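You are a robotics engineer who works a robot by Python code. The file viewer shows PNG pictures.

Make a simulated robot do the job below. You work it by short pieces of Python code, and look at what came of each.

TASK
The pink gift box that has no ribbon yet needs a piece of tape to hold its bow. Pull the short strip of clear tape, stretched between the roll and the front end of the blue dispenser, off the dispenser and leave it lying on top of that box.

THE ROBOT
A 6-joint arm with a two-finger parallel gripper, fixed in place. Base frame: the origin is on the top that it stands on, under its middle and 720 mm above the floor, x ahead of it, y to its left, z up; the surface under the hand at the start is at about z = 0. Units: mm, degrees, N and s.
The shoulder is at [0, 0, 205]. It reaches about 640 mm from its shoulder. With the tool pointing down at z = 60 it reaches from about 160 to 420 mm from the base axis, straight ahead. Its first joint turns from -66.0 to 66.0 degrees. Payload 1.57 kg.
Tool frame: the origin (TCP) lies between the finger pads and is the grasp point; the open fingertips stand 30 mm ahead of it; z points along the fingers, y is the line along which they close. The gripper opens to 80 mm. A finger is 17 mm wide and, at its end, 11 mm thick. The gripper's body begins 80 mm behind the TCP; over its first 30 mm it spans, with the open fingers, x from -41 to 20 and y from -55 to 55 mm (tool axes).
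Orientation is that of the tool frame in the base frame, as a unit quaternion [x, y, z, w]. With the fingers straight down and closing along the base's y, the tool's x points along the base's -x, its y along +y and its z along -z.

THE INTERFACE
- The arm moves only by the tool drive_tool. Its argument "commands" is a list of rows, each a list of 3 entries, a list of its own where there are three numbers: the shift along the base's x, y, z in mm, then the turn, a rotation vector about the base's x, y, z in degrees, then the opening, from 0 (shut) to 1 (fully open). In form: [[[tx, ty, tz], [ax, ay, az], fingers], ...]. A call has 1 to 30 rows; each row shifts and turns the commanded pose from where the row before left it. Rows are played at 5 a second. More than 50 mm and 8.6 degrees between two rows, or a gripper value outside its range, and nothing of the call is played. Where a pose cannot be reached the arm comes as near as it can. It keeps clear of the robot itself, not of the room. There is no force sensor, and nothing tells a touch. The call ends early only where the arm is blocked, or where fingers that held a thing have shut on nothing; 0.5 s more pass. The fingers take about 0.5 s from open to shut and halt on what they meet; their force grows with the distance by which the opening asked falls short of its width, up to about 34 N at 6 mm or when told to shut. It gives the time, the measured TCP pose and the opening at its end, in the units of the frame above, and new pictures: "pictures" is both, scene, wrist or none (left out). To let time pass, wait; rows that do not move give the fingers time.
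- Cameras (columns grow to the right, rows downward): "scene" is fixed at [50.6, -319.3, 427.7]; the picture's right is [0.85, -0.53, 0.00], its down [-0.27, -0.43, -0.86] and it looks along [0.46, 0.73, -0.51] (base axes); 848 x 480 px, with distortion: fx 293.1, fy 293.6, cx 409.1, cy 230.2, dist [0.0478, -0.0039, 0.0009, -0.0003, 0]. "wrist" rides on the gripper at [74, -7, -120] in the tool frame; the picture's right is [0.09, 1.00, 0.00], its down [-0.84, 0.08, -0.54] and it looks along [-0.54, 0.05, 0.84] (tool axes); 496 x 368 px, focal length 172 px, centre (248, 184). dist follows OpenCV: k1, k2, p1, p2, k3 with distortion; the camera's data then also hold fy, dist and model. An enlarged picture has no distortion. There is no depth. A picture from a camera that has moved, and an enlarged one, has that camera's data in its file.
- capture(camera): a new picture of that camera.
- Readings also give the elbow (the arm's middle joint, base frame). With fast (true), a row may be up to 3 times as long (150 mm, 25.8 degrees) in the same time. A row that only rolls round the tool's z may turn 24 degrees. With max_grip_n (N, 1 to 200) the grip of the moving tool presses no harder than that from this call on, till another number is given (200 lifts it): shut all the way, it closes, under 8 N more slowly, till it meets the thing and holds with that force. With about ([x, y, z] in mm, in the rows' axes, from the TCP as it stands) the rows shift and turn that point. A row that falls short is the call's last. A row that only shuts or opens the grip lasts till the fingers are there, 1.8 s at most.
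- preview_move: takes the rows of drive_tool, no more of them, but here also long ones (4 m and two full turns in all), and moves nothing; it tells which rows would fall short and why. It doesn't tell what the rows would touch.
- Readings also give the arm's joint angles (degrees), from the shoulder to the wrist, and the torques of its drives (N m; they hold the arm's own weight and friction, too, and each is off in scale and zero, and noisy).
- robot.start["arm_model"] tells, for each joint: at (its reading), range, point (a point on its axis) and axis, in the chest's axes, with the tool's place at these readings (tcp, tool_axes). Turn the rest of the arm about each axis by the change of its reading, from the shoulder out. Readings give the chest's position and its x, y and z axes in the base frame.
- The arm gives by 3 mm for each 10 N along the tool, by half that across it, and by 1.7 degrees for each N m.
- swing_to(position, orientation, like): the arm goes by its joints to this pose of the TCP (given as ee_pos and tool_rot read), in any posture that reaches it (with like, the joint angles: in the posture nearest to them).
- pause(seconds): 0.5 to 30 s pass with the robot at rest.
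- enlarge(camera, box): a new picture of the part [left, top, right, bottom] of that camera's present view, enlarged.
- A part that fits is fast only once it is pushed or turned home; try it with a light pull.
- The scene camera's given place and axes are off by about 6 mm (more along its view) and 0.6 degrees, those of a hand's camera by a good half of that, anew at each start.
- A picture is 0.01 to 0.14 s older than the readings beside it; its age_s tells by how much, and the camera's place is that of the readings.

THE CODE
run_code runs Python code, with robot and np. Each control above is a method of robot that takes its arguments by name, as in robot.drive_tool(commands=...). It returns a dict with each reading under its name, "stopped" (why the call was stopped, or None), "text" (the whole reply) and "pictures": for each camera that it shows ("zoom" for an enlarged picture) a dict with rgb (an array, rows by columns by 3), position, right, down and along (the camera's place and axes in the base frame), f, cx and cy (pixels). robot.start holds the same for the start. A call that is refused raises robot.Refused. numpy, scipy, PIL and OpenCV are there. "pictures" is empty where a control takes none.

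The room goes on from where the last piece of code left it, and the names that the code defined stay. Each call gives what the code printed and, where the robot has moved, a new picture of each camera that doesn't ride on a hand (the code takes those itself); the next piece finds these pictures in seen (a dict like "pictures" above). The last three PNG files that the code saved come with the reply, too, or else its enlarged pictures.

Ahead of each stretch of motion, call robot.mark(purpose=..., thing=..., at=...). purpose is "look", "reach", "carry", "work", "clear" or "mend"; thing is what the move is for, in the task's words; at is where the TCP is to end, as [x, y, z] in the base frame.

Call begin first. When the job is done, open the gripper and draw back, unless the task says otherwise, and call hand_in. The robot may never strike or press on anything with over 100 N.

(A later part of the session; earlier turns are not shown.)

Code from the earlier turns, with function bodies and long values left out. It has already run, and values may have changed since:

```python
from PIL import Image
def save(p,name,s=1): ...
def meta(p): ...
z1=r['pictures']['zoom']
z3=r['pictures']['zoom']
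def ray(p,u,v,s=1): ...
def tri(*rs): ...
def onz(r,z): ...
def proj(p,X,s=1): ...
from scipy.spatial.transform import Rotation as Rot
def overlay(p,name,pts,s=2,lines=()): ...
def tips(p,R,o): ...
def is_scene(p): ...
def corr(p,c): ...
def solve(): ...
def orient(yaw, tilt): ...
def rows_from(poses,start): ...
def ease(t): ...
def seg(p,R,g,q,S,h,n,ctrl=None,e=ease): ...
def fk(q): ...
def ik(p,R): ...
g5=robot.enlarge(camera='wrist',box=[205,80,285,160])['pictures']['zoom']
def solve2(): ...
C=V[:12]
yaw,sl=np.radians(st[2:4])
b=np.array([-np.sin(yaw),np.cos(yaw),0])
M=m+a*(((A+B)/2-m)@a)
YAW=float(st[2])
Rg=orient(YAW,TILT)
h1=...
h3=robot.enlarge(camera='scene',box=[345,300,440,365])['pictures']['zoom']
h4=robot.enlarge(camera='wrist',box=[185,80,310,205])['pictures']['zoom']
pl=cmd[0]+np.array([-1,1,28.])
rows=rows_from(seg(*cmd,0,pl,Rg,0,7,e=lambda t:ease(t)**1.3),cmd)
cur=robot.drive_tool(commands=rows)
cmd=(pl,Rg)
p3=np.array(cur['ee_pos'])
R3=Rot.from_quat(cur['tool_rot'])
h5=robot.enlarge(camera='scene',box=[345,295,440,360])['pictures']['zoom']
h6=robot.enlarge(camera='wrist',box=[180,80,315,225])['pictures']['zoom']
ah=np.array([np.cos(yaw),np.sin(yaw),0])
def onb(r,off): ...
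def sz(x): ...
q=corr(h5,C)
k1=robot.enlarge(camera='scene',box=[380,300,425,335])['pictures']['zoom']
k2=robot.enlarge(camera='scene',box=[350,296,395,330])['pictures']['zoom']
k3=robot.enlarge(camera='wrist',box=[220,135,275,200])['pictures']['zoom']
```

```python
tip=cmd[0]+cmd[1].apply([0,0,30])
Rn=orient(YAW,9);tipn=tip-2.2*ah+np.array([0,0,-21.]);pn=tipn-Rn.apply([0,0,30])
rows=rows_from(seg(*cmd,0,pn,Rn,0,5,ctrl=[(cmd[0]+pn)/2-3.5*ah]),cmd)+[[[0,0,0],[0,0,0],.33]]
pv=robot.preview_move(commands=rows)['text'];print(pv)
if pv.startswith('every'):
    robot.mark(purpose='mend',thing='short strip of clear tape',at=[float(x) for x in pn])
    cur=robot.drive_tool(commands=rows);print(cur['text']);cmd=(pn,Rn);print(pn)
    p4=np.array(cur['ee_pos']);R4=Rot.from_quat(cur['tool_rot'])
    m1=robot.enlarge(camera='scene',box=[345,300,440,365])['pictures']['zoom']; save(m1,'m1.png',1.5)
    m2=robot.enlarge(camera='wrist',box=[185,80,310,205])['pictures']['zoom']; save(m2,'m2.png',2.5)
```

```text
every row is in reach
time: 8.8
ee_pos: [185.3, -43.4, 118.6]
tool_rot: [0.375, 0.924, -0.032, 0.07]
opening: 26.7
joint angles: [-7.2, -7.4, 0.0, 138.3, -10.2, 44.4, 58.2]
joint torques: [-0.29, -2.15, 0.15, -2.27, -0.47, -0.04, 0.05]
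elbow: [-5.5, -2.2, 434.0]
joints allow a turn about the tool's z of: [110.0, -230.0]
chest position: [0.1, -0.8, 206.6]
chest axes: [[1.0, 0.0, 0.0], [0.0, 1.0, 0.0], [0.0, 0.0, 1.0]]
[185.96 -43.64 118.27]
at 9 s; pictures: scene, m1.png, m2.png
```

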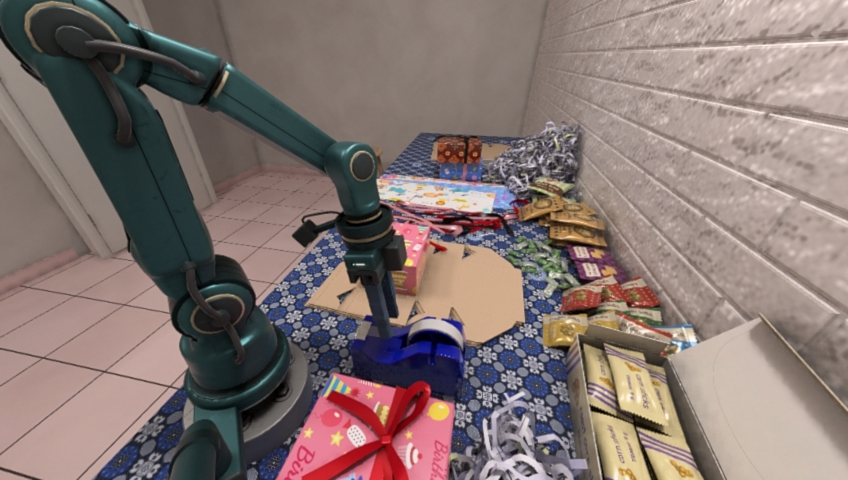

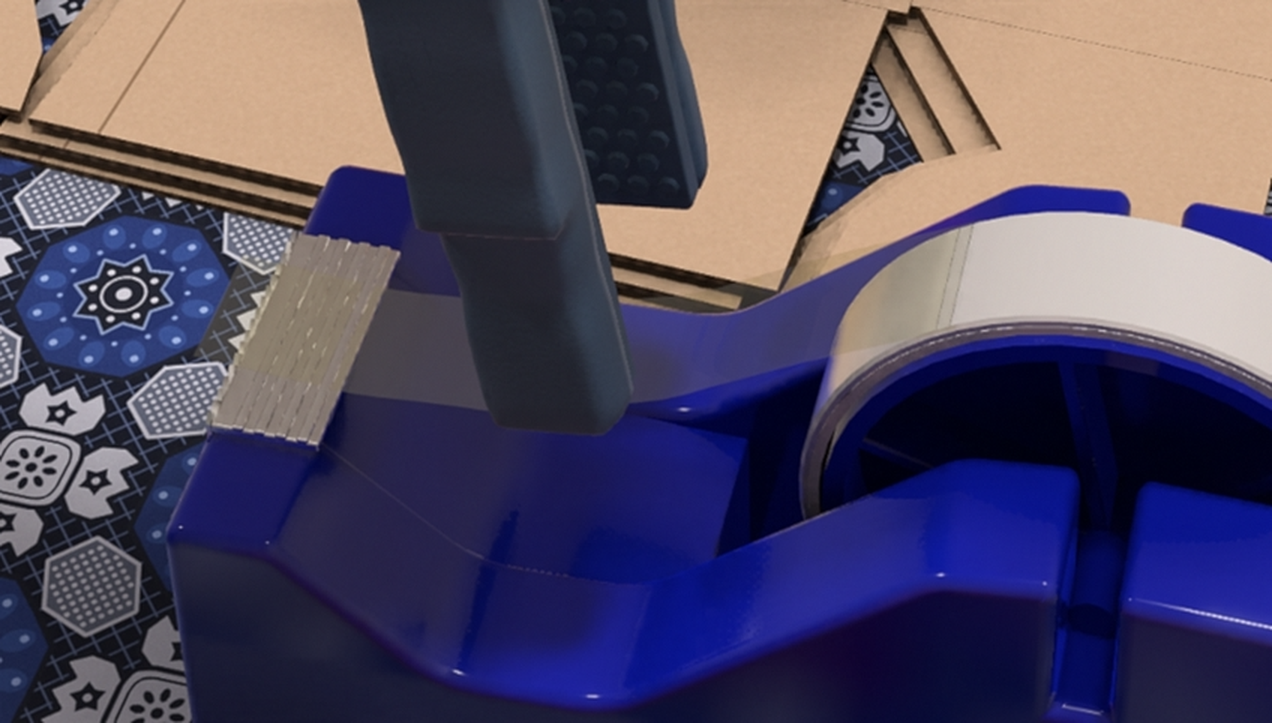

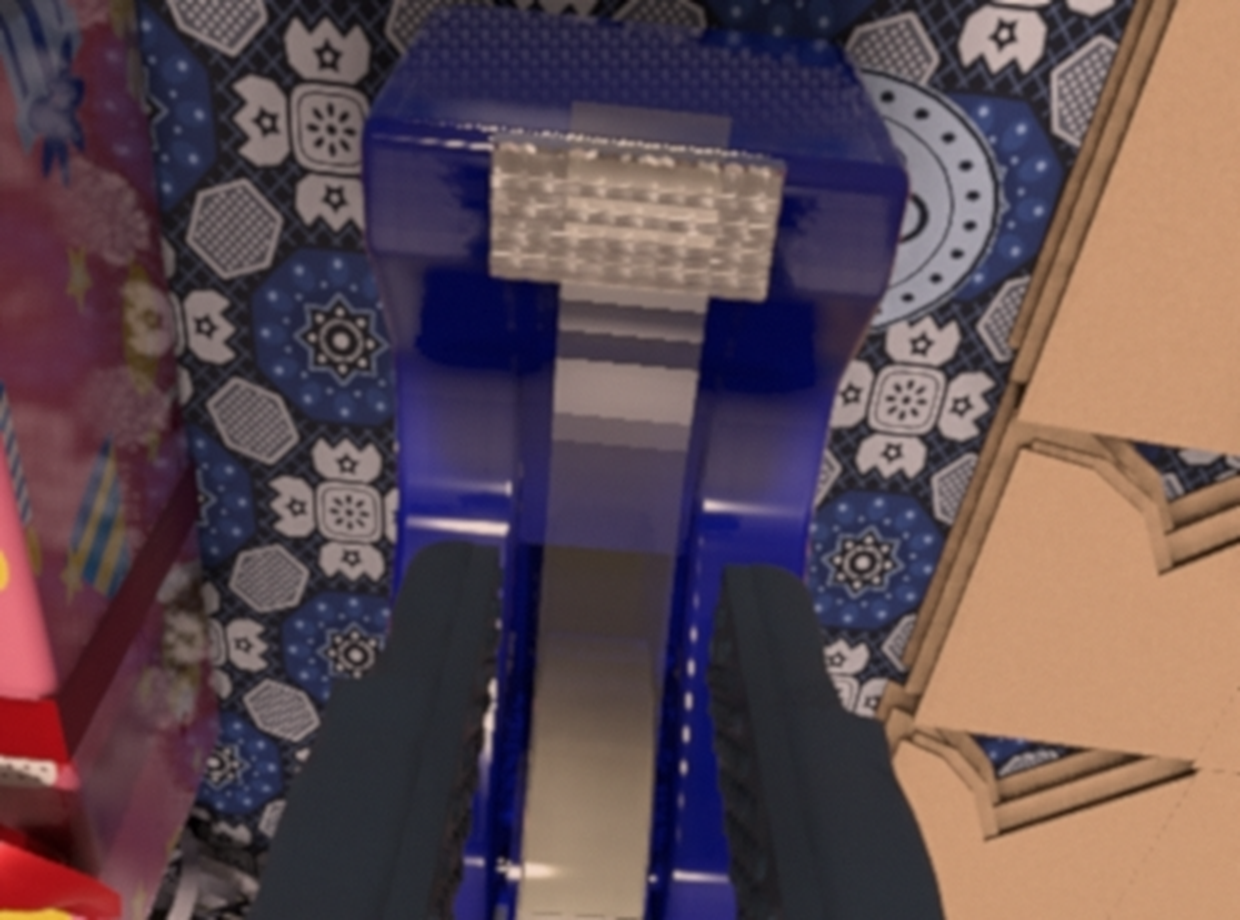

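```python
q=corr(m1,C)
print('far',[onb(ray(q,*uv,1.5),9).round(1) for uv in [(385,290),(460,297),(630,305),(680,300),(745,280),(830,250),(955,228),(973,224)]])
print('near',[onb(ray(q,*uv,1.5),-9).round(1) for uv in [(342,393),(485,410),(632,403),(690,394),(750,375),(830,352),(936,326),(952,322)]])
print('tips',[sz(p4+R4.apply([x,0,30])) for x in (8.5,-8.5)], (p4+R4.apply([0,0,30])-M)@b)
print('width',[(onz(ray(corr(g5,C),*uv,2.5),66)-M)@b for uv in [(272,140),(1047,210)]])
print('near wall outer',[onb(ray(q,*uv,1.5),-32).round(1) for uv in [(170,530),(272,545),(380,630),(455,675),(595,698),(690,690),(810,635),(940,577),(1045,584)]])
print('far wall outer',[onb(ray(corr(z3,C),*uv,1.5),32).round(1) for uv in [(440,133),(590,250),(640,268),(770,280),(830,255),(1085,143)]])
n1=robot.enlarge(camera='scene',box=[380,308,425,340])['pictures']['zoom']; save(n1,'n1.png',1.5)
n2=robot.enlarge(camera='scene',box=[348,312,393,344])['pictures']['zoom']; save(n2,'n2.png',1.5)
n3=robot.enlarge(camera='scene',box=[340,295,480,400])['pictures']['zoom']; save(n3,'n3.png',1)
```

```text
far [array([-36.8,  69.5]), array([-25.9,  70.9]), array([-1.5, 75.4]), array([ 5.5, 78.1]), array([14.6, 84.2]), array([26.1, 92.6]), array([ 42.6, 100.6]), array([ 44.9, 101.9])]
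near [array([-36.6,  69.6]), array([-16.5,  71.5]), array([ 3.8, 78.2]), array([11.6, 82. ]), array([19.7, 87.6]), array([30.1, 94.6]), array([ 43.5, 102.7]), array([ 45.5, 103.9])]
tips [array([-11.61,  87.65]), array([ 5.19, 90.26])] -0.964268557230459
width [np.float64(-32.74780361480144), np.float64(31.881163772628184)]
near wall outer [array([-52. ,  66.2]), array([-38. ,  67.3]), array([-24.2,  54.6]), array([-14.4,  48.5]), array([ 4.5, 49.6]), array([17.2, 55.1]), array([32.8, 70.5]), array([48.8, 86.1]), array([61.5, 88.5])]
far wall outer [array([-38.5,  67.2]), array([-18.3,  49.9]), array([-11.3,  48.2]), array([ 6.7, 50.4]), array([15. , 57.2]), array([48.1, 85.6])]
at 9 s; pictures: n1.png, n2.png, n3.png
```

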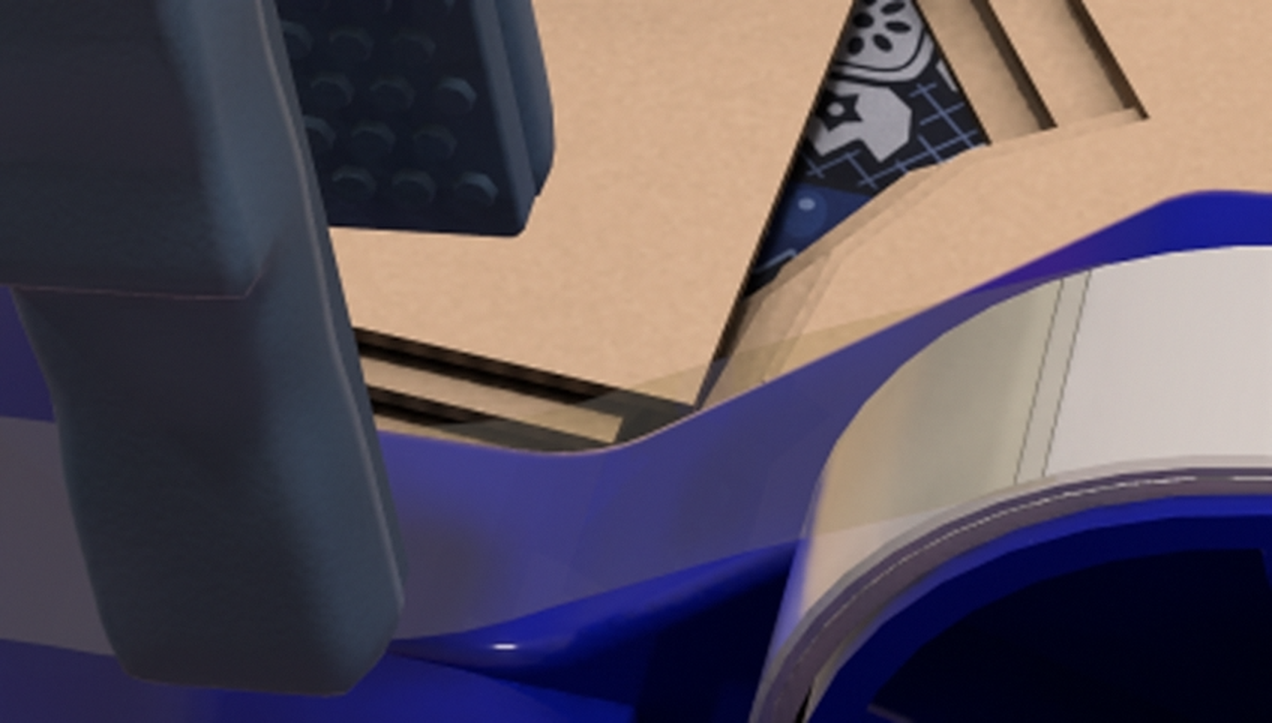

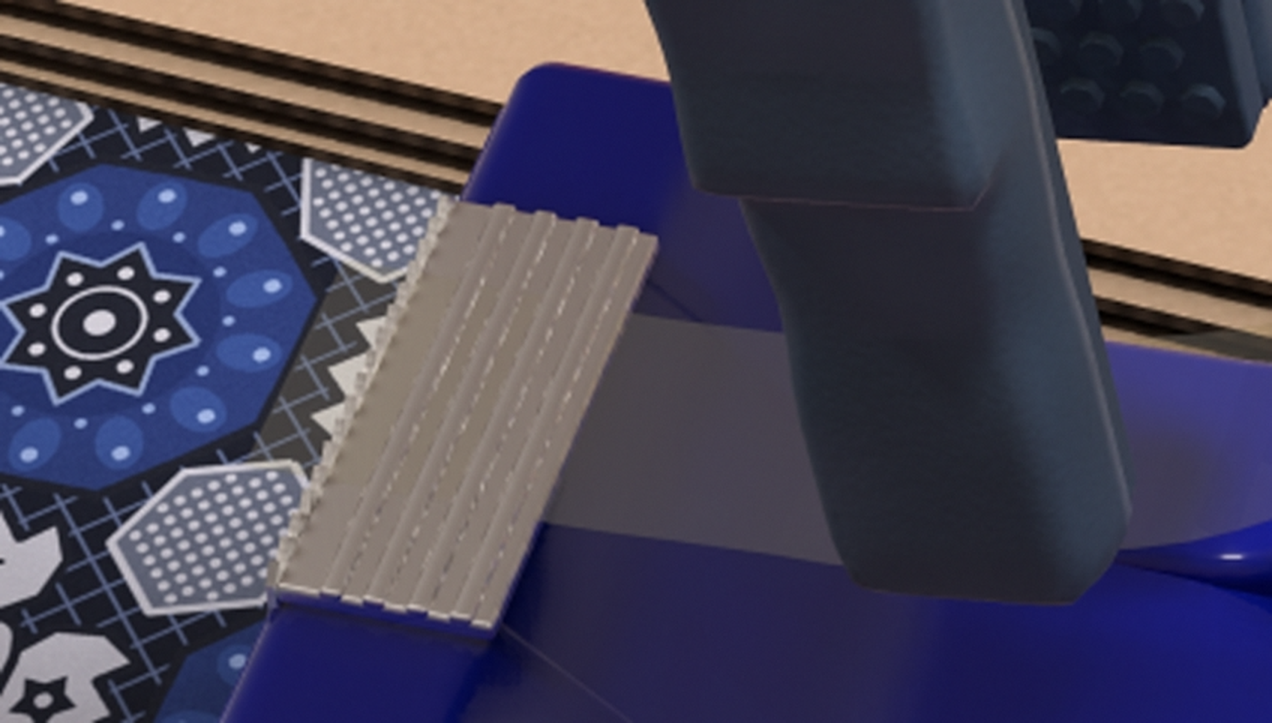

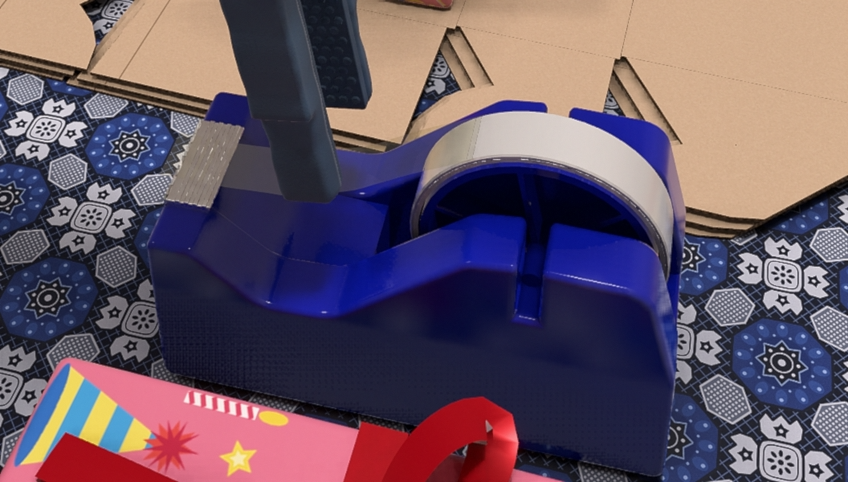

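```python
A_=h1['rgb'].astype(float);B_=m1['rgb'].astype(float)
ga=A_.mean(2);gb=B_.mean(2)
im=np.stack([ga,gb,gb],2);im=(255*(im/255)**.6).astype(np.uint8)
Image.fromarray(im[100:482,480:848]).resize((1104,1146),Image.LANCZOS).save('d.png')
A_=z1['rgb'].astype(float);B_=n3['rgb'].astype(float)
ga=A_.mean(2);gb=B_.mean(2)
im=np.stack([ga,gb,gb],2);im=(255*(im/255)**.6).astype(np.uint8)
Image.fromarray(im[80:340,380:720]).resize((1360,1040),Image.LANCZOS).save('d2.png')
n4=robot.enlarge(camera='scene',box=[405,312,470,365])['pictures']['zoom']
Image.fromarray((255*(n4['rgb']/255)**.55).astype(np.uint8)).resize((1272,723),Image.LANCZOS).save('d3.png')
```

```text
at 9 s; pictures: d.png, d2.png, d3.png
```

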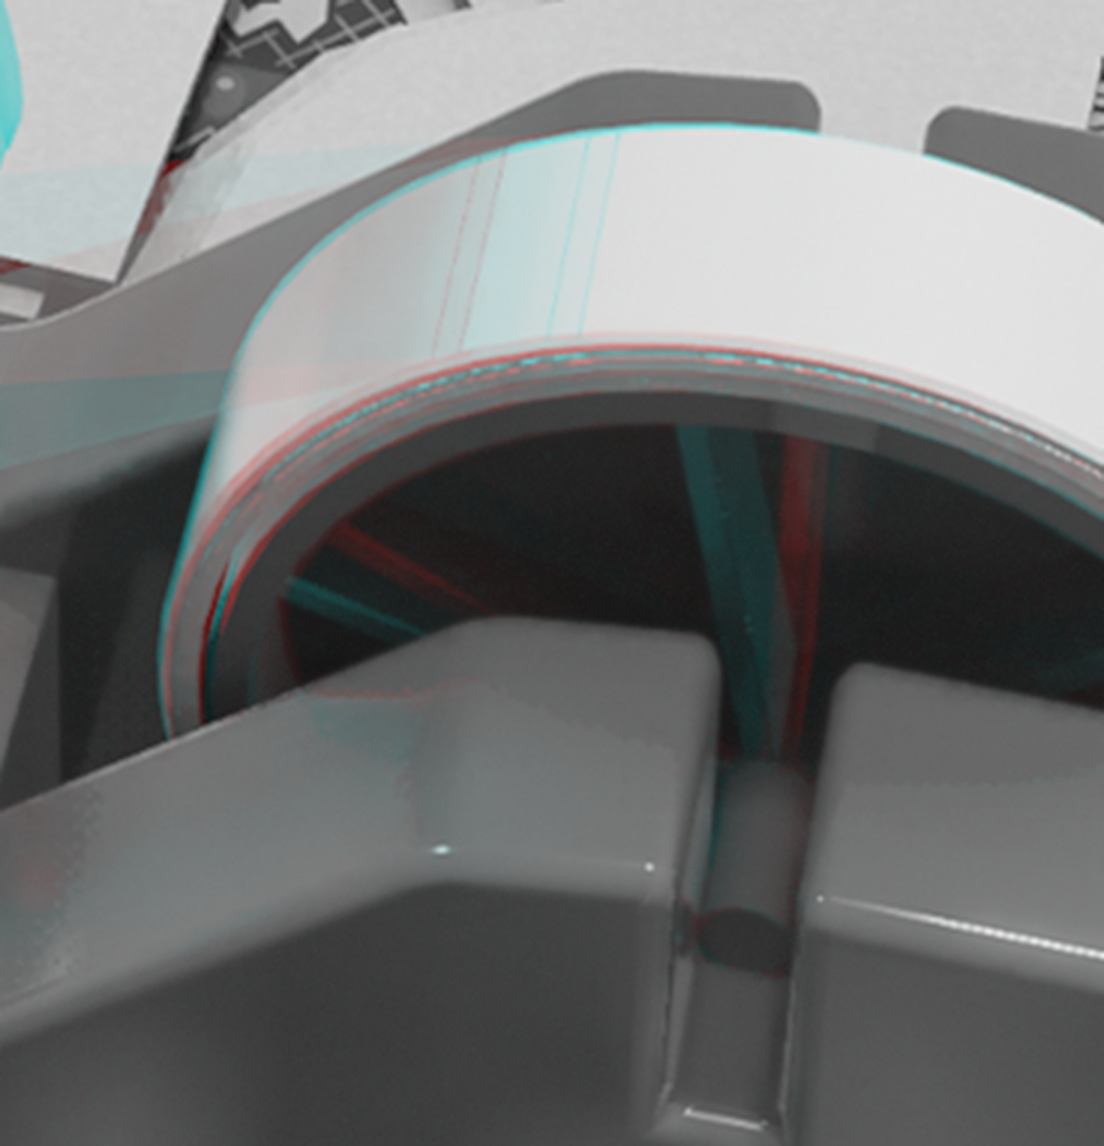

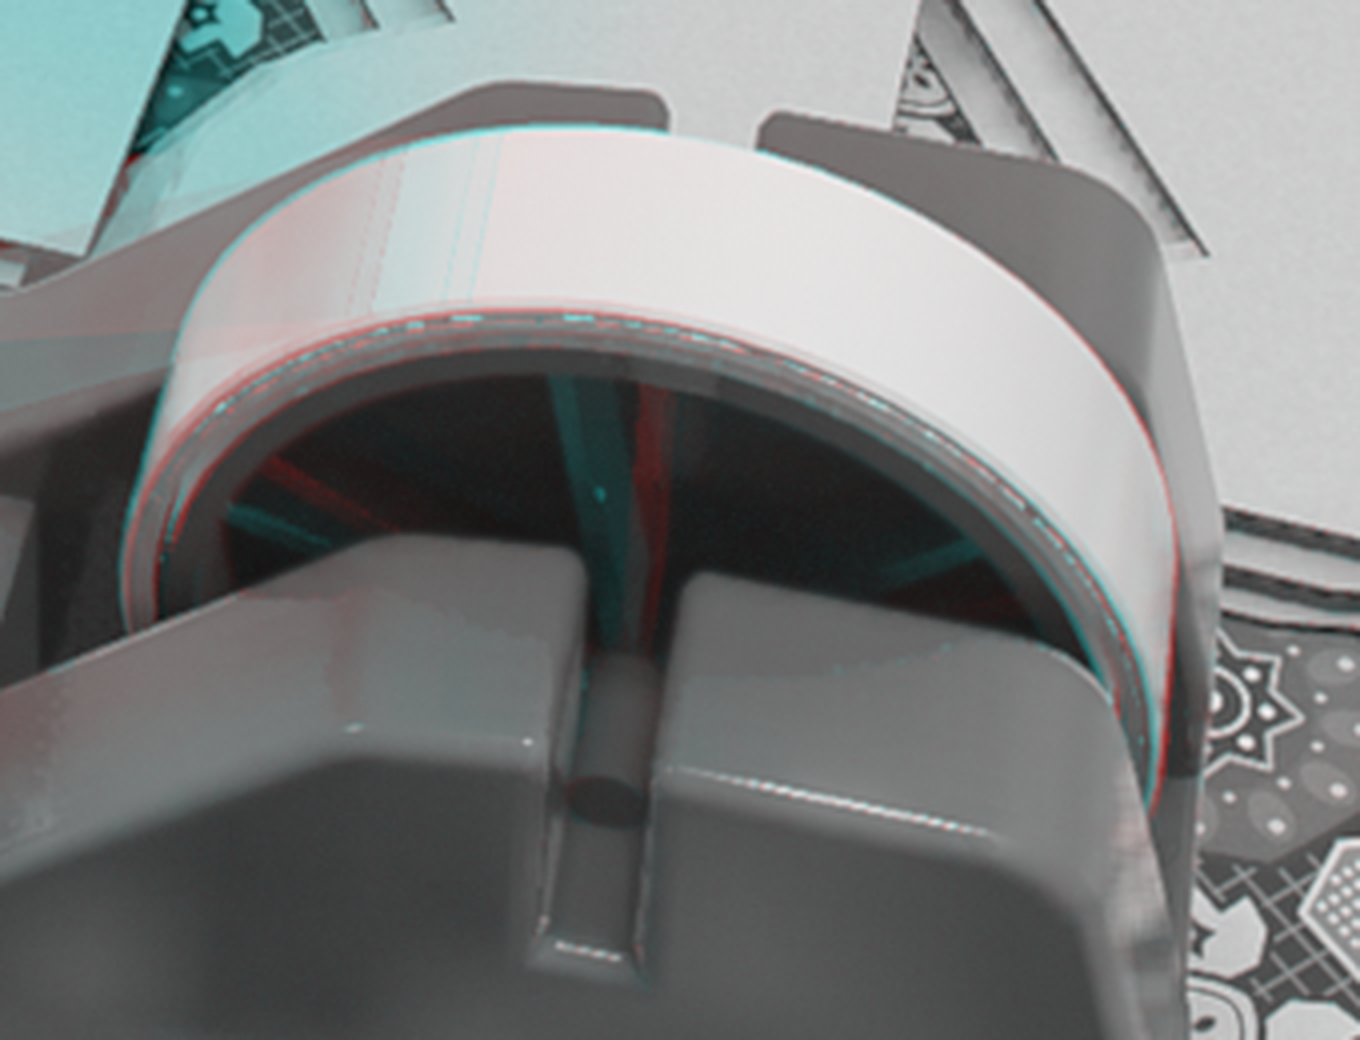

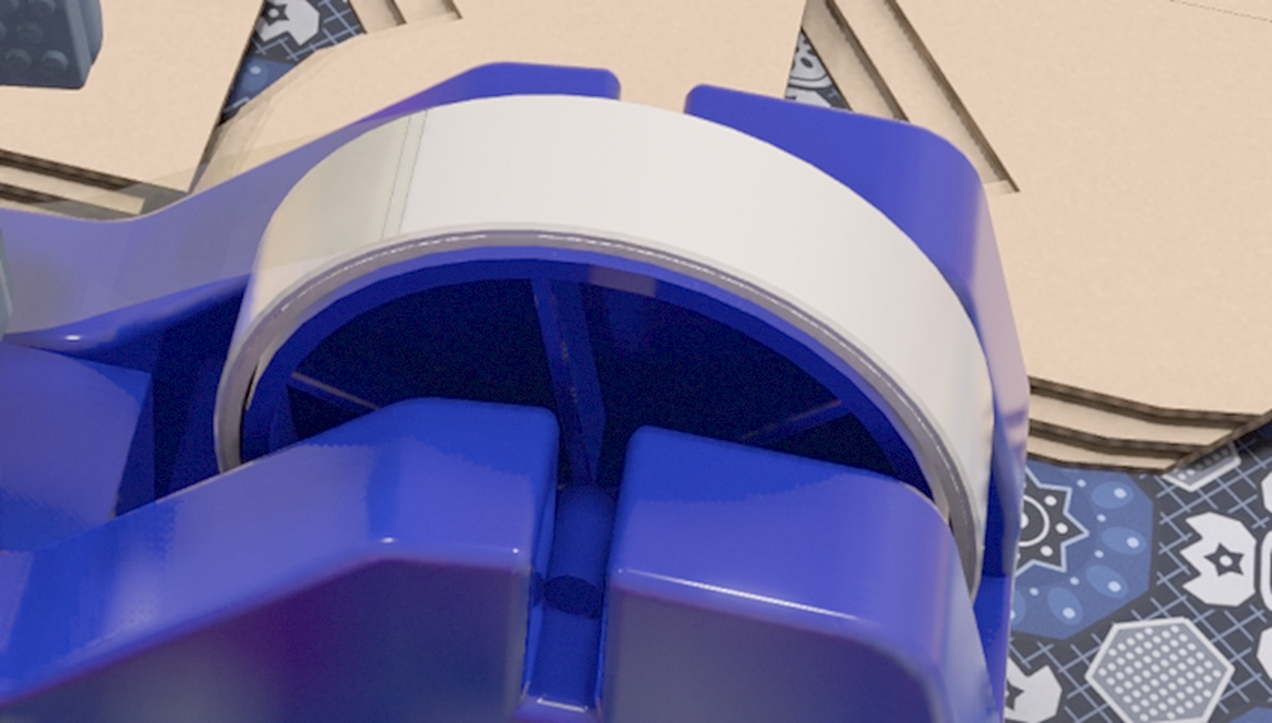

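```python
def P3(s,z,off=-0.1): 
    x=M+ah*s+b*off; x[2]=z; return x
G=P3(-2.4,75.3);pg2=G-21*Rn.apply([0,0,1]);print(pg2,ik(pg2,Rn))
rows=rows_from(seg(*cmd,.33,pg2,Rn,.33,4),cmd)
pv=robot.preview_move(commands=rows)['text'];print(pv)
if pv.startswith('every'):
    robot.mark(purpose='mend',thing='short strip of clear tape',at=[float(x) for x in pg2])
    cur=robot.drive_tool(commands=rows+[[[0,0,0],[0,0,0],.33],[[0,0,0],[0,0,0],0]],max_grip_n=20);print(cur['text']);cmd=(pg2,Rn)
    p5=np.array(cur['ee_pos']);R5=Rot.from_quat(cur['tool_rot'])
    o1=robot.enlarge(camera='scene',box=[345,300,440,365])['pictures']['zoom']; save(o1,'o1.png',1.5)
    o2=robot.enlarge(camera='wrist',box=[185,80,310,225])['pictures']['zoom']; save(o2,'o2.png',2.5)
```

```text
[187.29 -44.4   96.04] (array([ -6.54,  -3.54,  -0.  , 142.73, -11.99,  35.69,  60.16]), np.float64(0.0))
every row is in reach
time: 11.2
ee_pos: [185.9, -45.6, 96.8]
tool_rot: [0.375, 0.924, -0.032, 0.07]
opening: 17.7
joint angles: [-6.6, -3.3, 0.0, 142.2, -12.0, 36.4, 60.0]
joint torques: [-0.12, -2.04, 0.23, -1.95, -0.4, -0.1, 0.06]
elbow: [10.3, 0.9, 433.9]
joints allow a turn about the tool's z of: [110.0, -230.0]
chest position: [0.1, -0.8, 206.6]
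chest axes: [[1.0, 0.0, 0.0], [0.0, 1.0, 0.0], [0.0, 0.0, 1.0]]
at 11 s; pictures: scene, o1.png, o2.png
```

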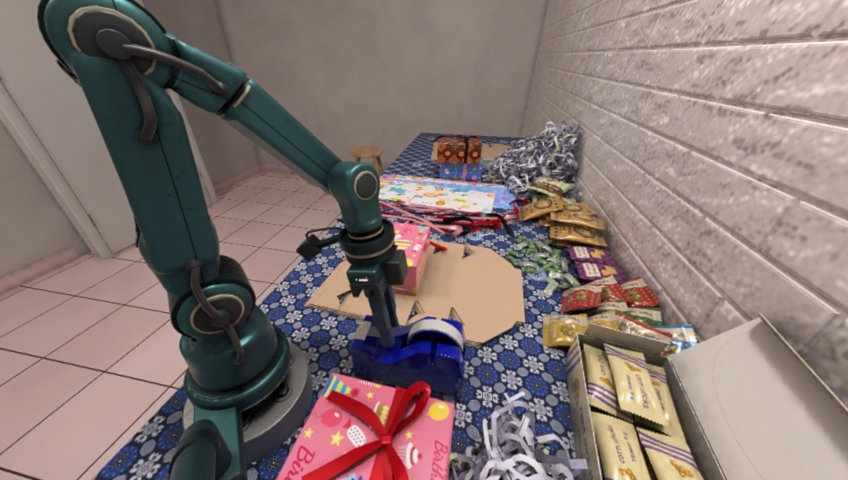

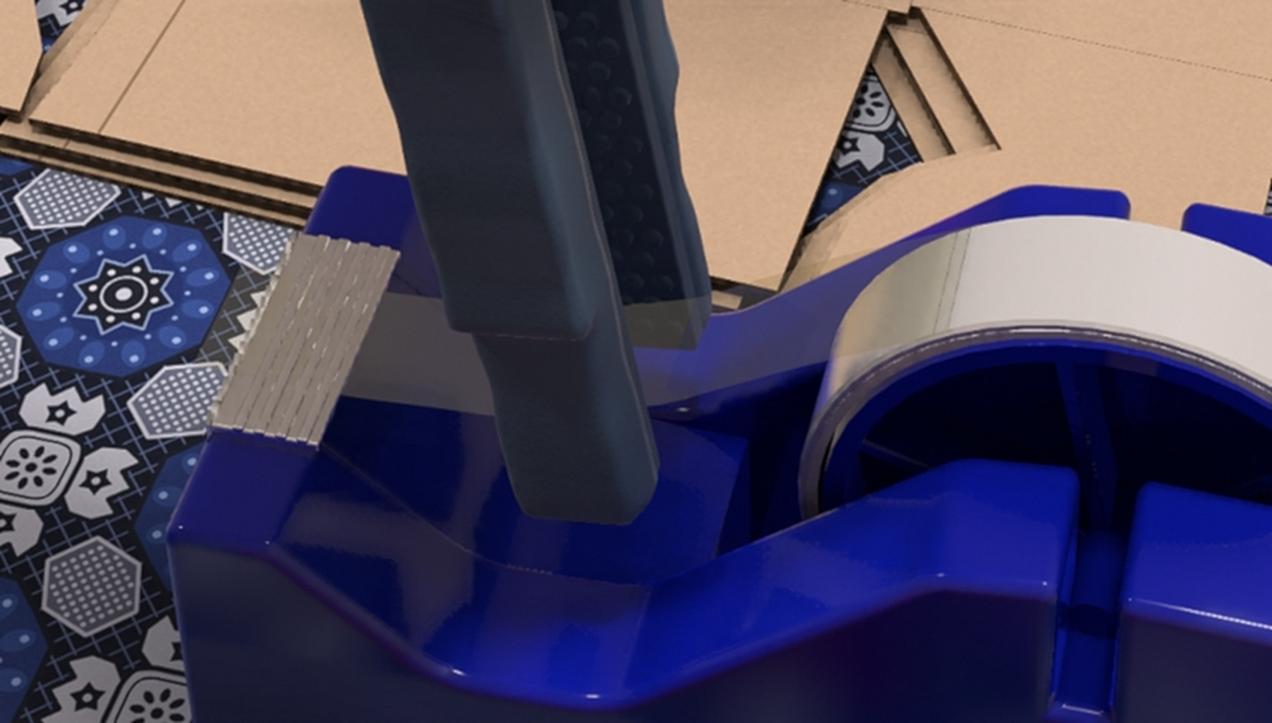

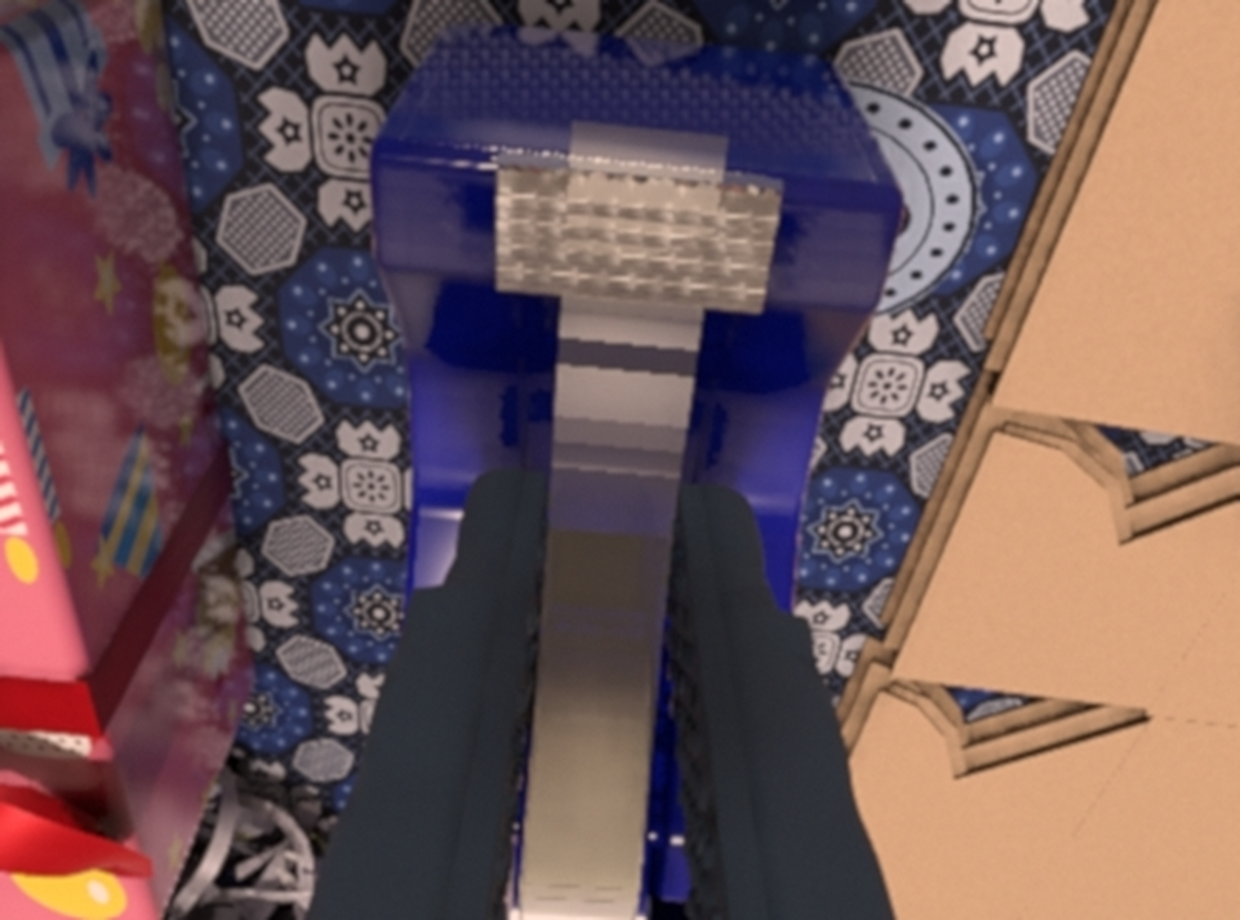

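```python
def gpath(G0,Ra,G1,Rb,n,ctrl=None,g=0,h=0,e=ease):
    return [(x-21*R.apply([0,0,1]),R,gg) for x,R,gg in seg(G0,Ra,g,G1,Rb,h,n,ctrl=ctrl,e=e)]
G1=P3(-25,83);Rp=orient(YAW,-5)
path=gpath(G,Rn,G1,Rp,8,ctrl=[P3(-6,82)]);rows=rows_from(path,cmd)
pv=robot.preview_move(commands=rows)['text'];print(pv)
if pv.startswith('every'):
    robot.mark(purpose='work',thing='short strip of clear tape',at=[float(x) for x in path[-1][0]])
    cur=robot.drive_tool(commands=rows);print(cur['text']);cmd=path[-1][:2];print(cmd[0])
    p6=np.array(cur['ee_pos']);R6=Rot.from_quat(cur['tool_rot'])
    o3=robot.enlarge(camera='scene',box=[345,300,440,365])['pictures']['zoom']; save(o3,'o3.png',1.5)
    o4=robot.enlarge(camera='wrist',box=[185,80,310,225])['pictures']['zoom']; save(o4,'o4.png',2.5)
```

```text
every row is in reach
time: 13.4
ee_pos: [174.7, -31.5, 104.7]
tool_rot: [0.375, 0.926, 0.015, -0.04]
opening: 17.7
joint angles: [1.4, 1.9, 0.0, 129.7, 4.1, 52.2, 40.1]
joint torques: [-0.3, -2.7, 0.25, -2.06, -0.4, 0.11, 0.09]
elbow: [29.7, -2.6, 431.2]
joints allow a turn about the tool's z of: [130.0, -210.0]
chest position: [0.1, -0.8, 206.6]
chest axes: [[1.0, 0.0, 0.0], [0.0, 1.0, 0.0], [0.0, 0.0, 1.0]]
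[174.75 -32.21 103.92]
at 13 s; pictures: scene, o3.png, o4.png
```

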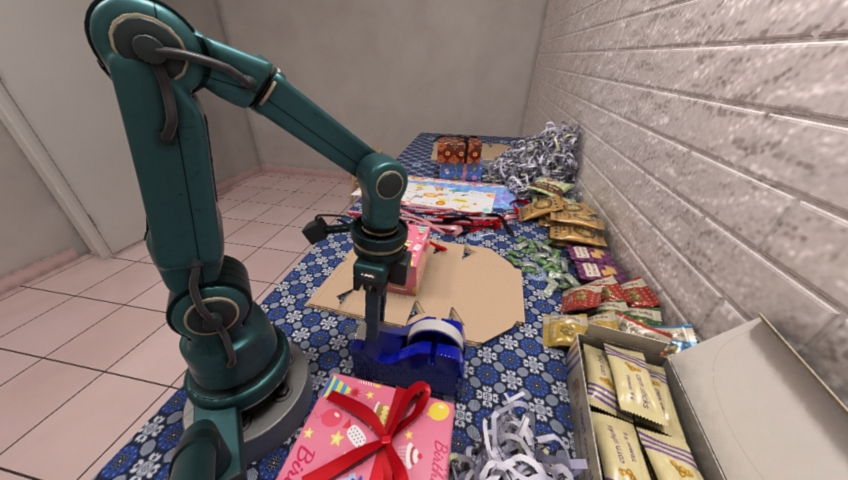

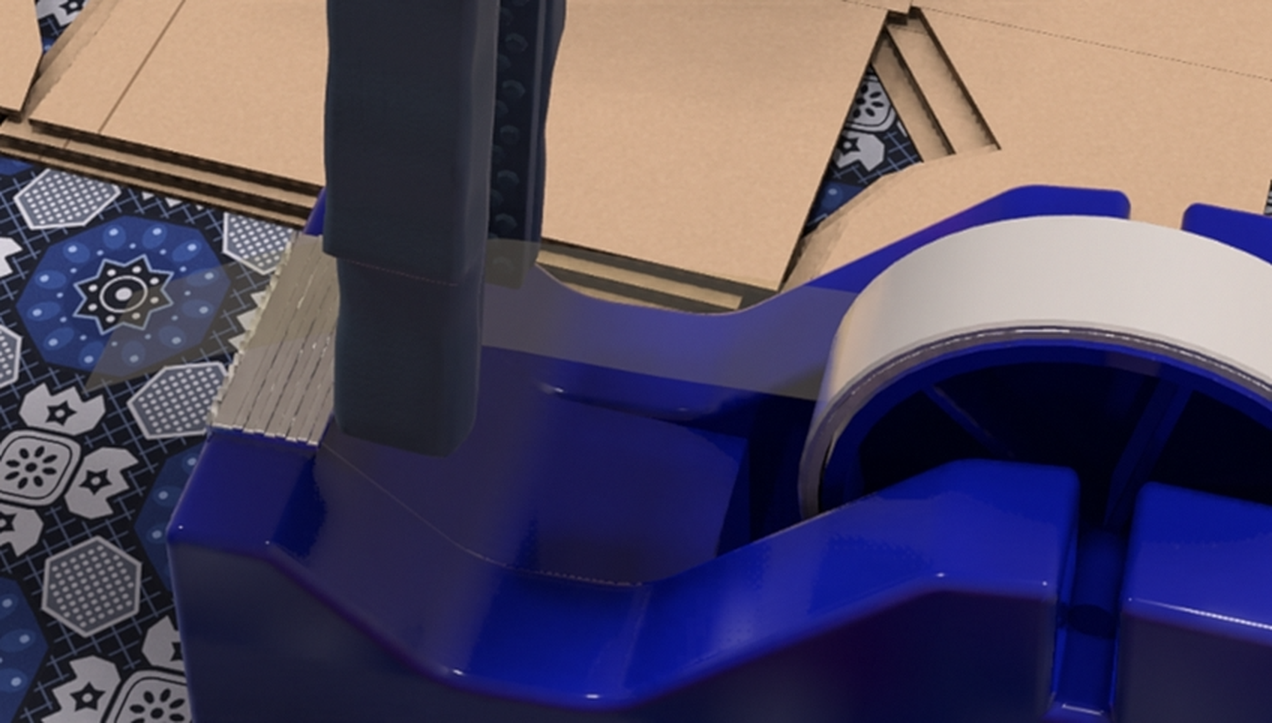

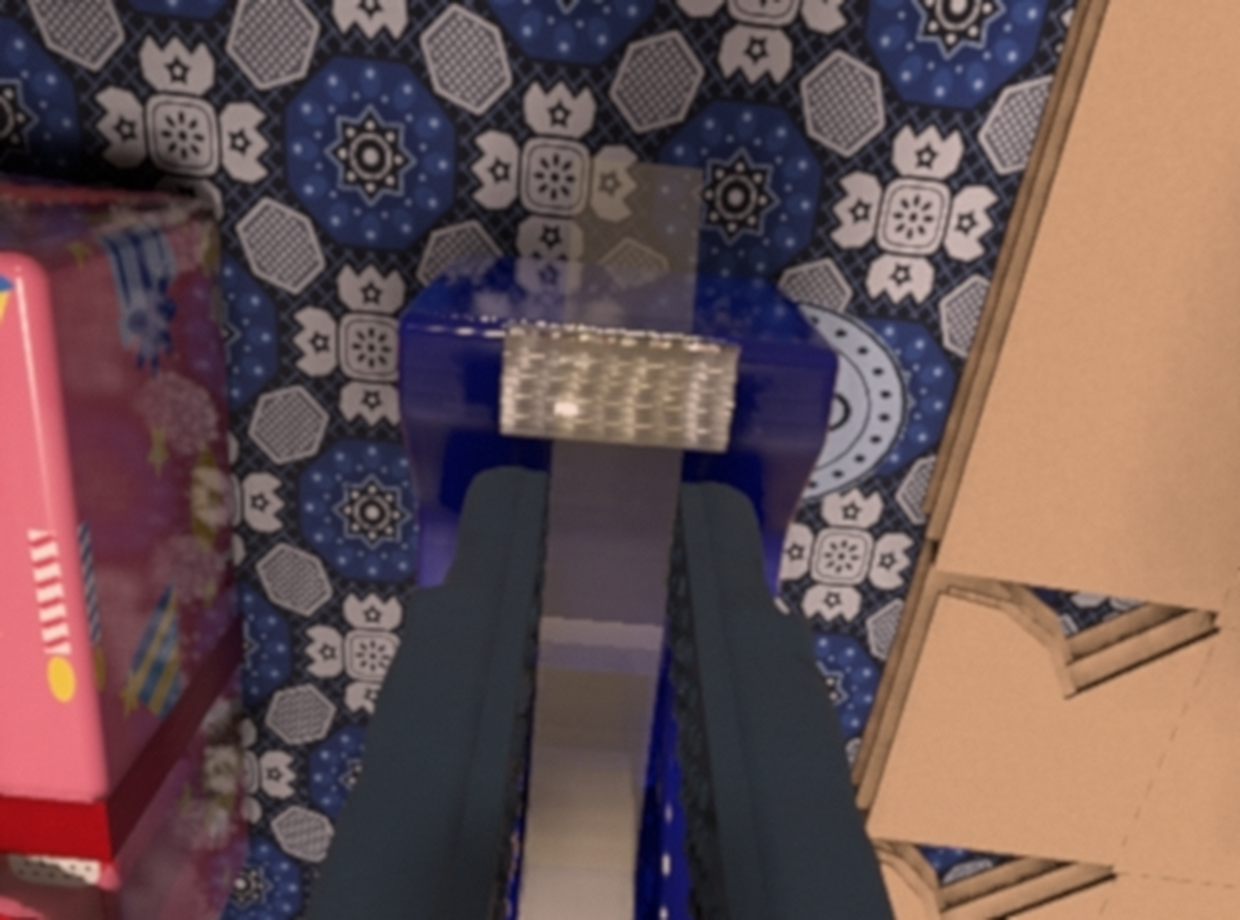

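```python
q=corr(o3,C)
print('far',[onb(ray(q,*uv,1.5),9).round(1) for uv in [(145,280),(300,237),(490,238),(540,244),(700,275),(790,286),(858,293)]])
print('near',[onb(ray(q,*uv,1.5),-9).round(1) for uv in [(87,388),(245,348),(485,346),(600,364),(700,383),(815,400)]])
print('roll near rim',[onb(ray(q,*uv,1.5),-9).round(1) for uv in [(815,415),(870,360),(950,330),(1050,319),(1150,330),(1260,378)]])
o5=robot.enlarge(camera='scene',box=[390,315,425,345])['pictures']['zoom']; Image.fromarray((255*(o5['rgb']/255)**.7).astype(np.uint8)).resize((1272,723),Image.LANCZOS).save('o5.png')
o6=robot.enlarge(camera='wrist',box=[215,185,270,245])['pictures']['zoom']; save(o6,'o6.png',2.5)
```

```text
far [array([-72.9,  62.6]), array([-48.6,  77. ]), array([-20.9,  83.5]), array([-13.9,  84.1]), array([ 8.4, 83.6]), array([20.7, 84.5]), array([29.9, 85.5])]
near [array([-74.1,  60.7]), array([-49.9,  74.9]), array([-15.9,  83.9]), array([-0.3, 84.5]), array([13. , 84.4]), array([28.2, 85.2])]
roll near rim [array([28.2, 82.4]), array([35.2, 94.4]), array([ 45.3, 102.4]), array([ 57.6, 107.5]), array([ 69.9, 108.6]), array([ 83.6, 103.7])]
at 13 s; pictures: o5.png, o6.png
```

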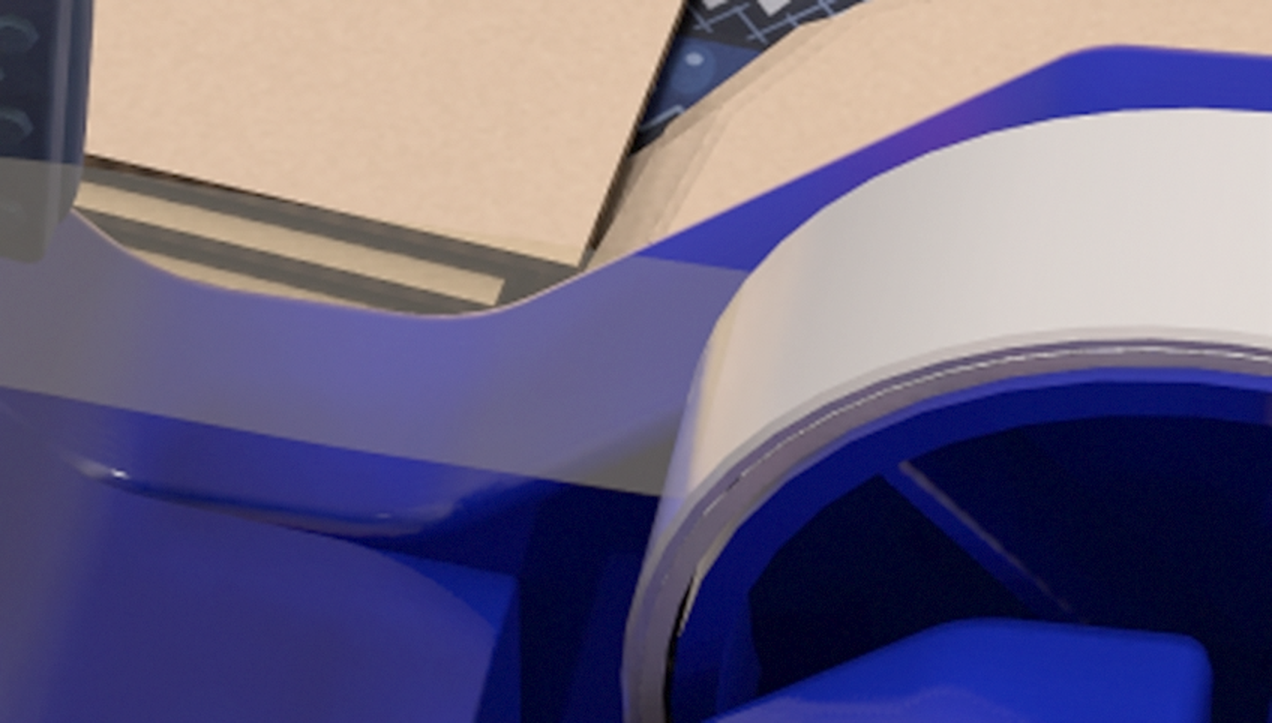

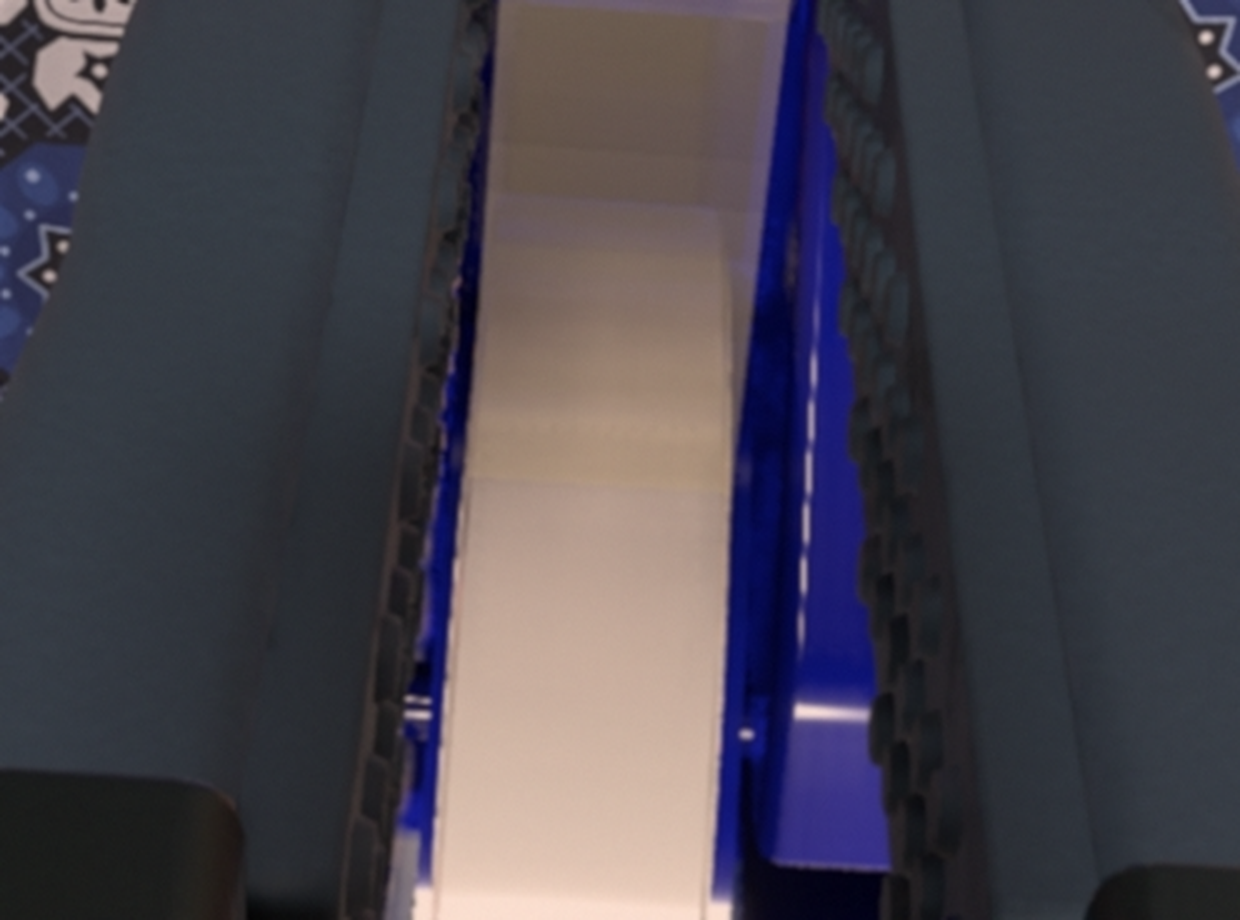

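```python
G2=P3(-36,96);Rq=orient(YAW,-8)
path=gpath(G1,Rp,G2,Rq,4,ctrl=[P3(-35,86)]);rows=rows_from(path,cmd)
pv=robot.preview_move(commands=rows)['text'];print(pv)
if pv.startswith('every'):
    robot.mark(purpose='work',thing='short strip of clear tape',at=[float(x) for x in path[-1][0]])
    cur=robot.drive_tool(commands=rows);print(cur['text']);cmd=path[-1][:2];print(cmd[0])
    p7=np.array(cur['ee_pos']);R7=Rot.from_quat(cur['tool_rot'])
    o7=robot.enlarge(camera='scene',box=[340,300,435,365])['pictures']['zoom']; save(o7,'o7.png',1.5)
    o8=robot.enlarge(camera='wrist',box=[185,80,310,225])['pictures']['zoom']; save(o8,'o8.png',2.5)
```

```text
every row is in reach
time: 14.5
ee_pos: [168.2, -26.2, 117.6]
tool_rot: [0.374, 0.925, 0.026, -0.066]
opening: 17.7
joint angles: [1.8, 0.6, 0.0, 126.8, 6.2, 58.9, 38.8]
joint torques: [-0.32, -1.76, 0.18, -2.12, -0.31, 0.18, 0.09]
elbow: [23.6, -1.9, 435.2]
joints allow a turn about the tool's z of: [130.0, -210.0]
chest position: [0.1, -0.8, 206.6]
chest axes: [[1.0, 0.0, 0.0], [0.0, 1.0, 0.0], [0.0, 0.0, 1.0]]
[167.64 -25.31 116.8 ]
at 15 s; pictures: scene, o7.png, o8.png
```

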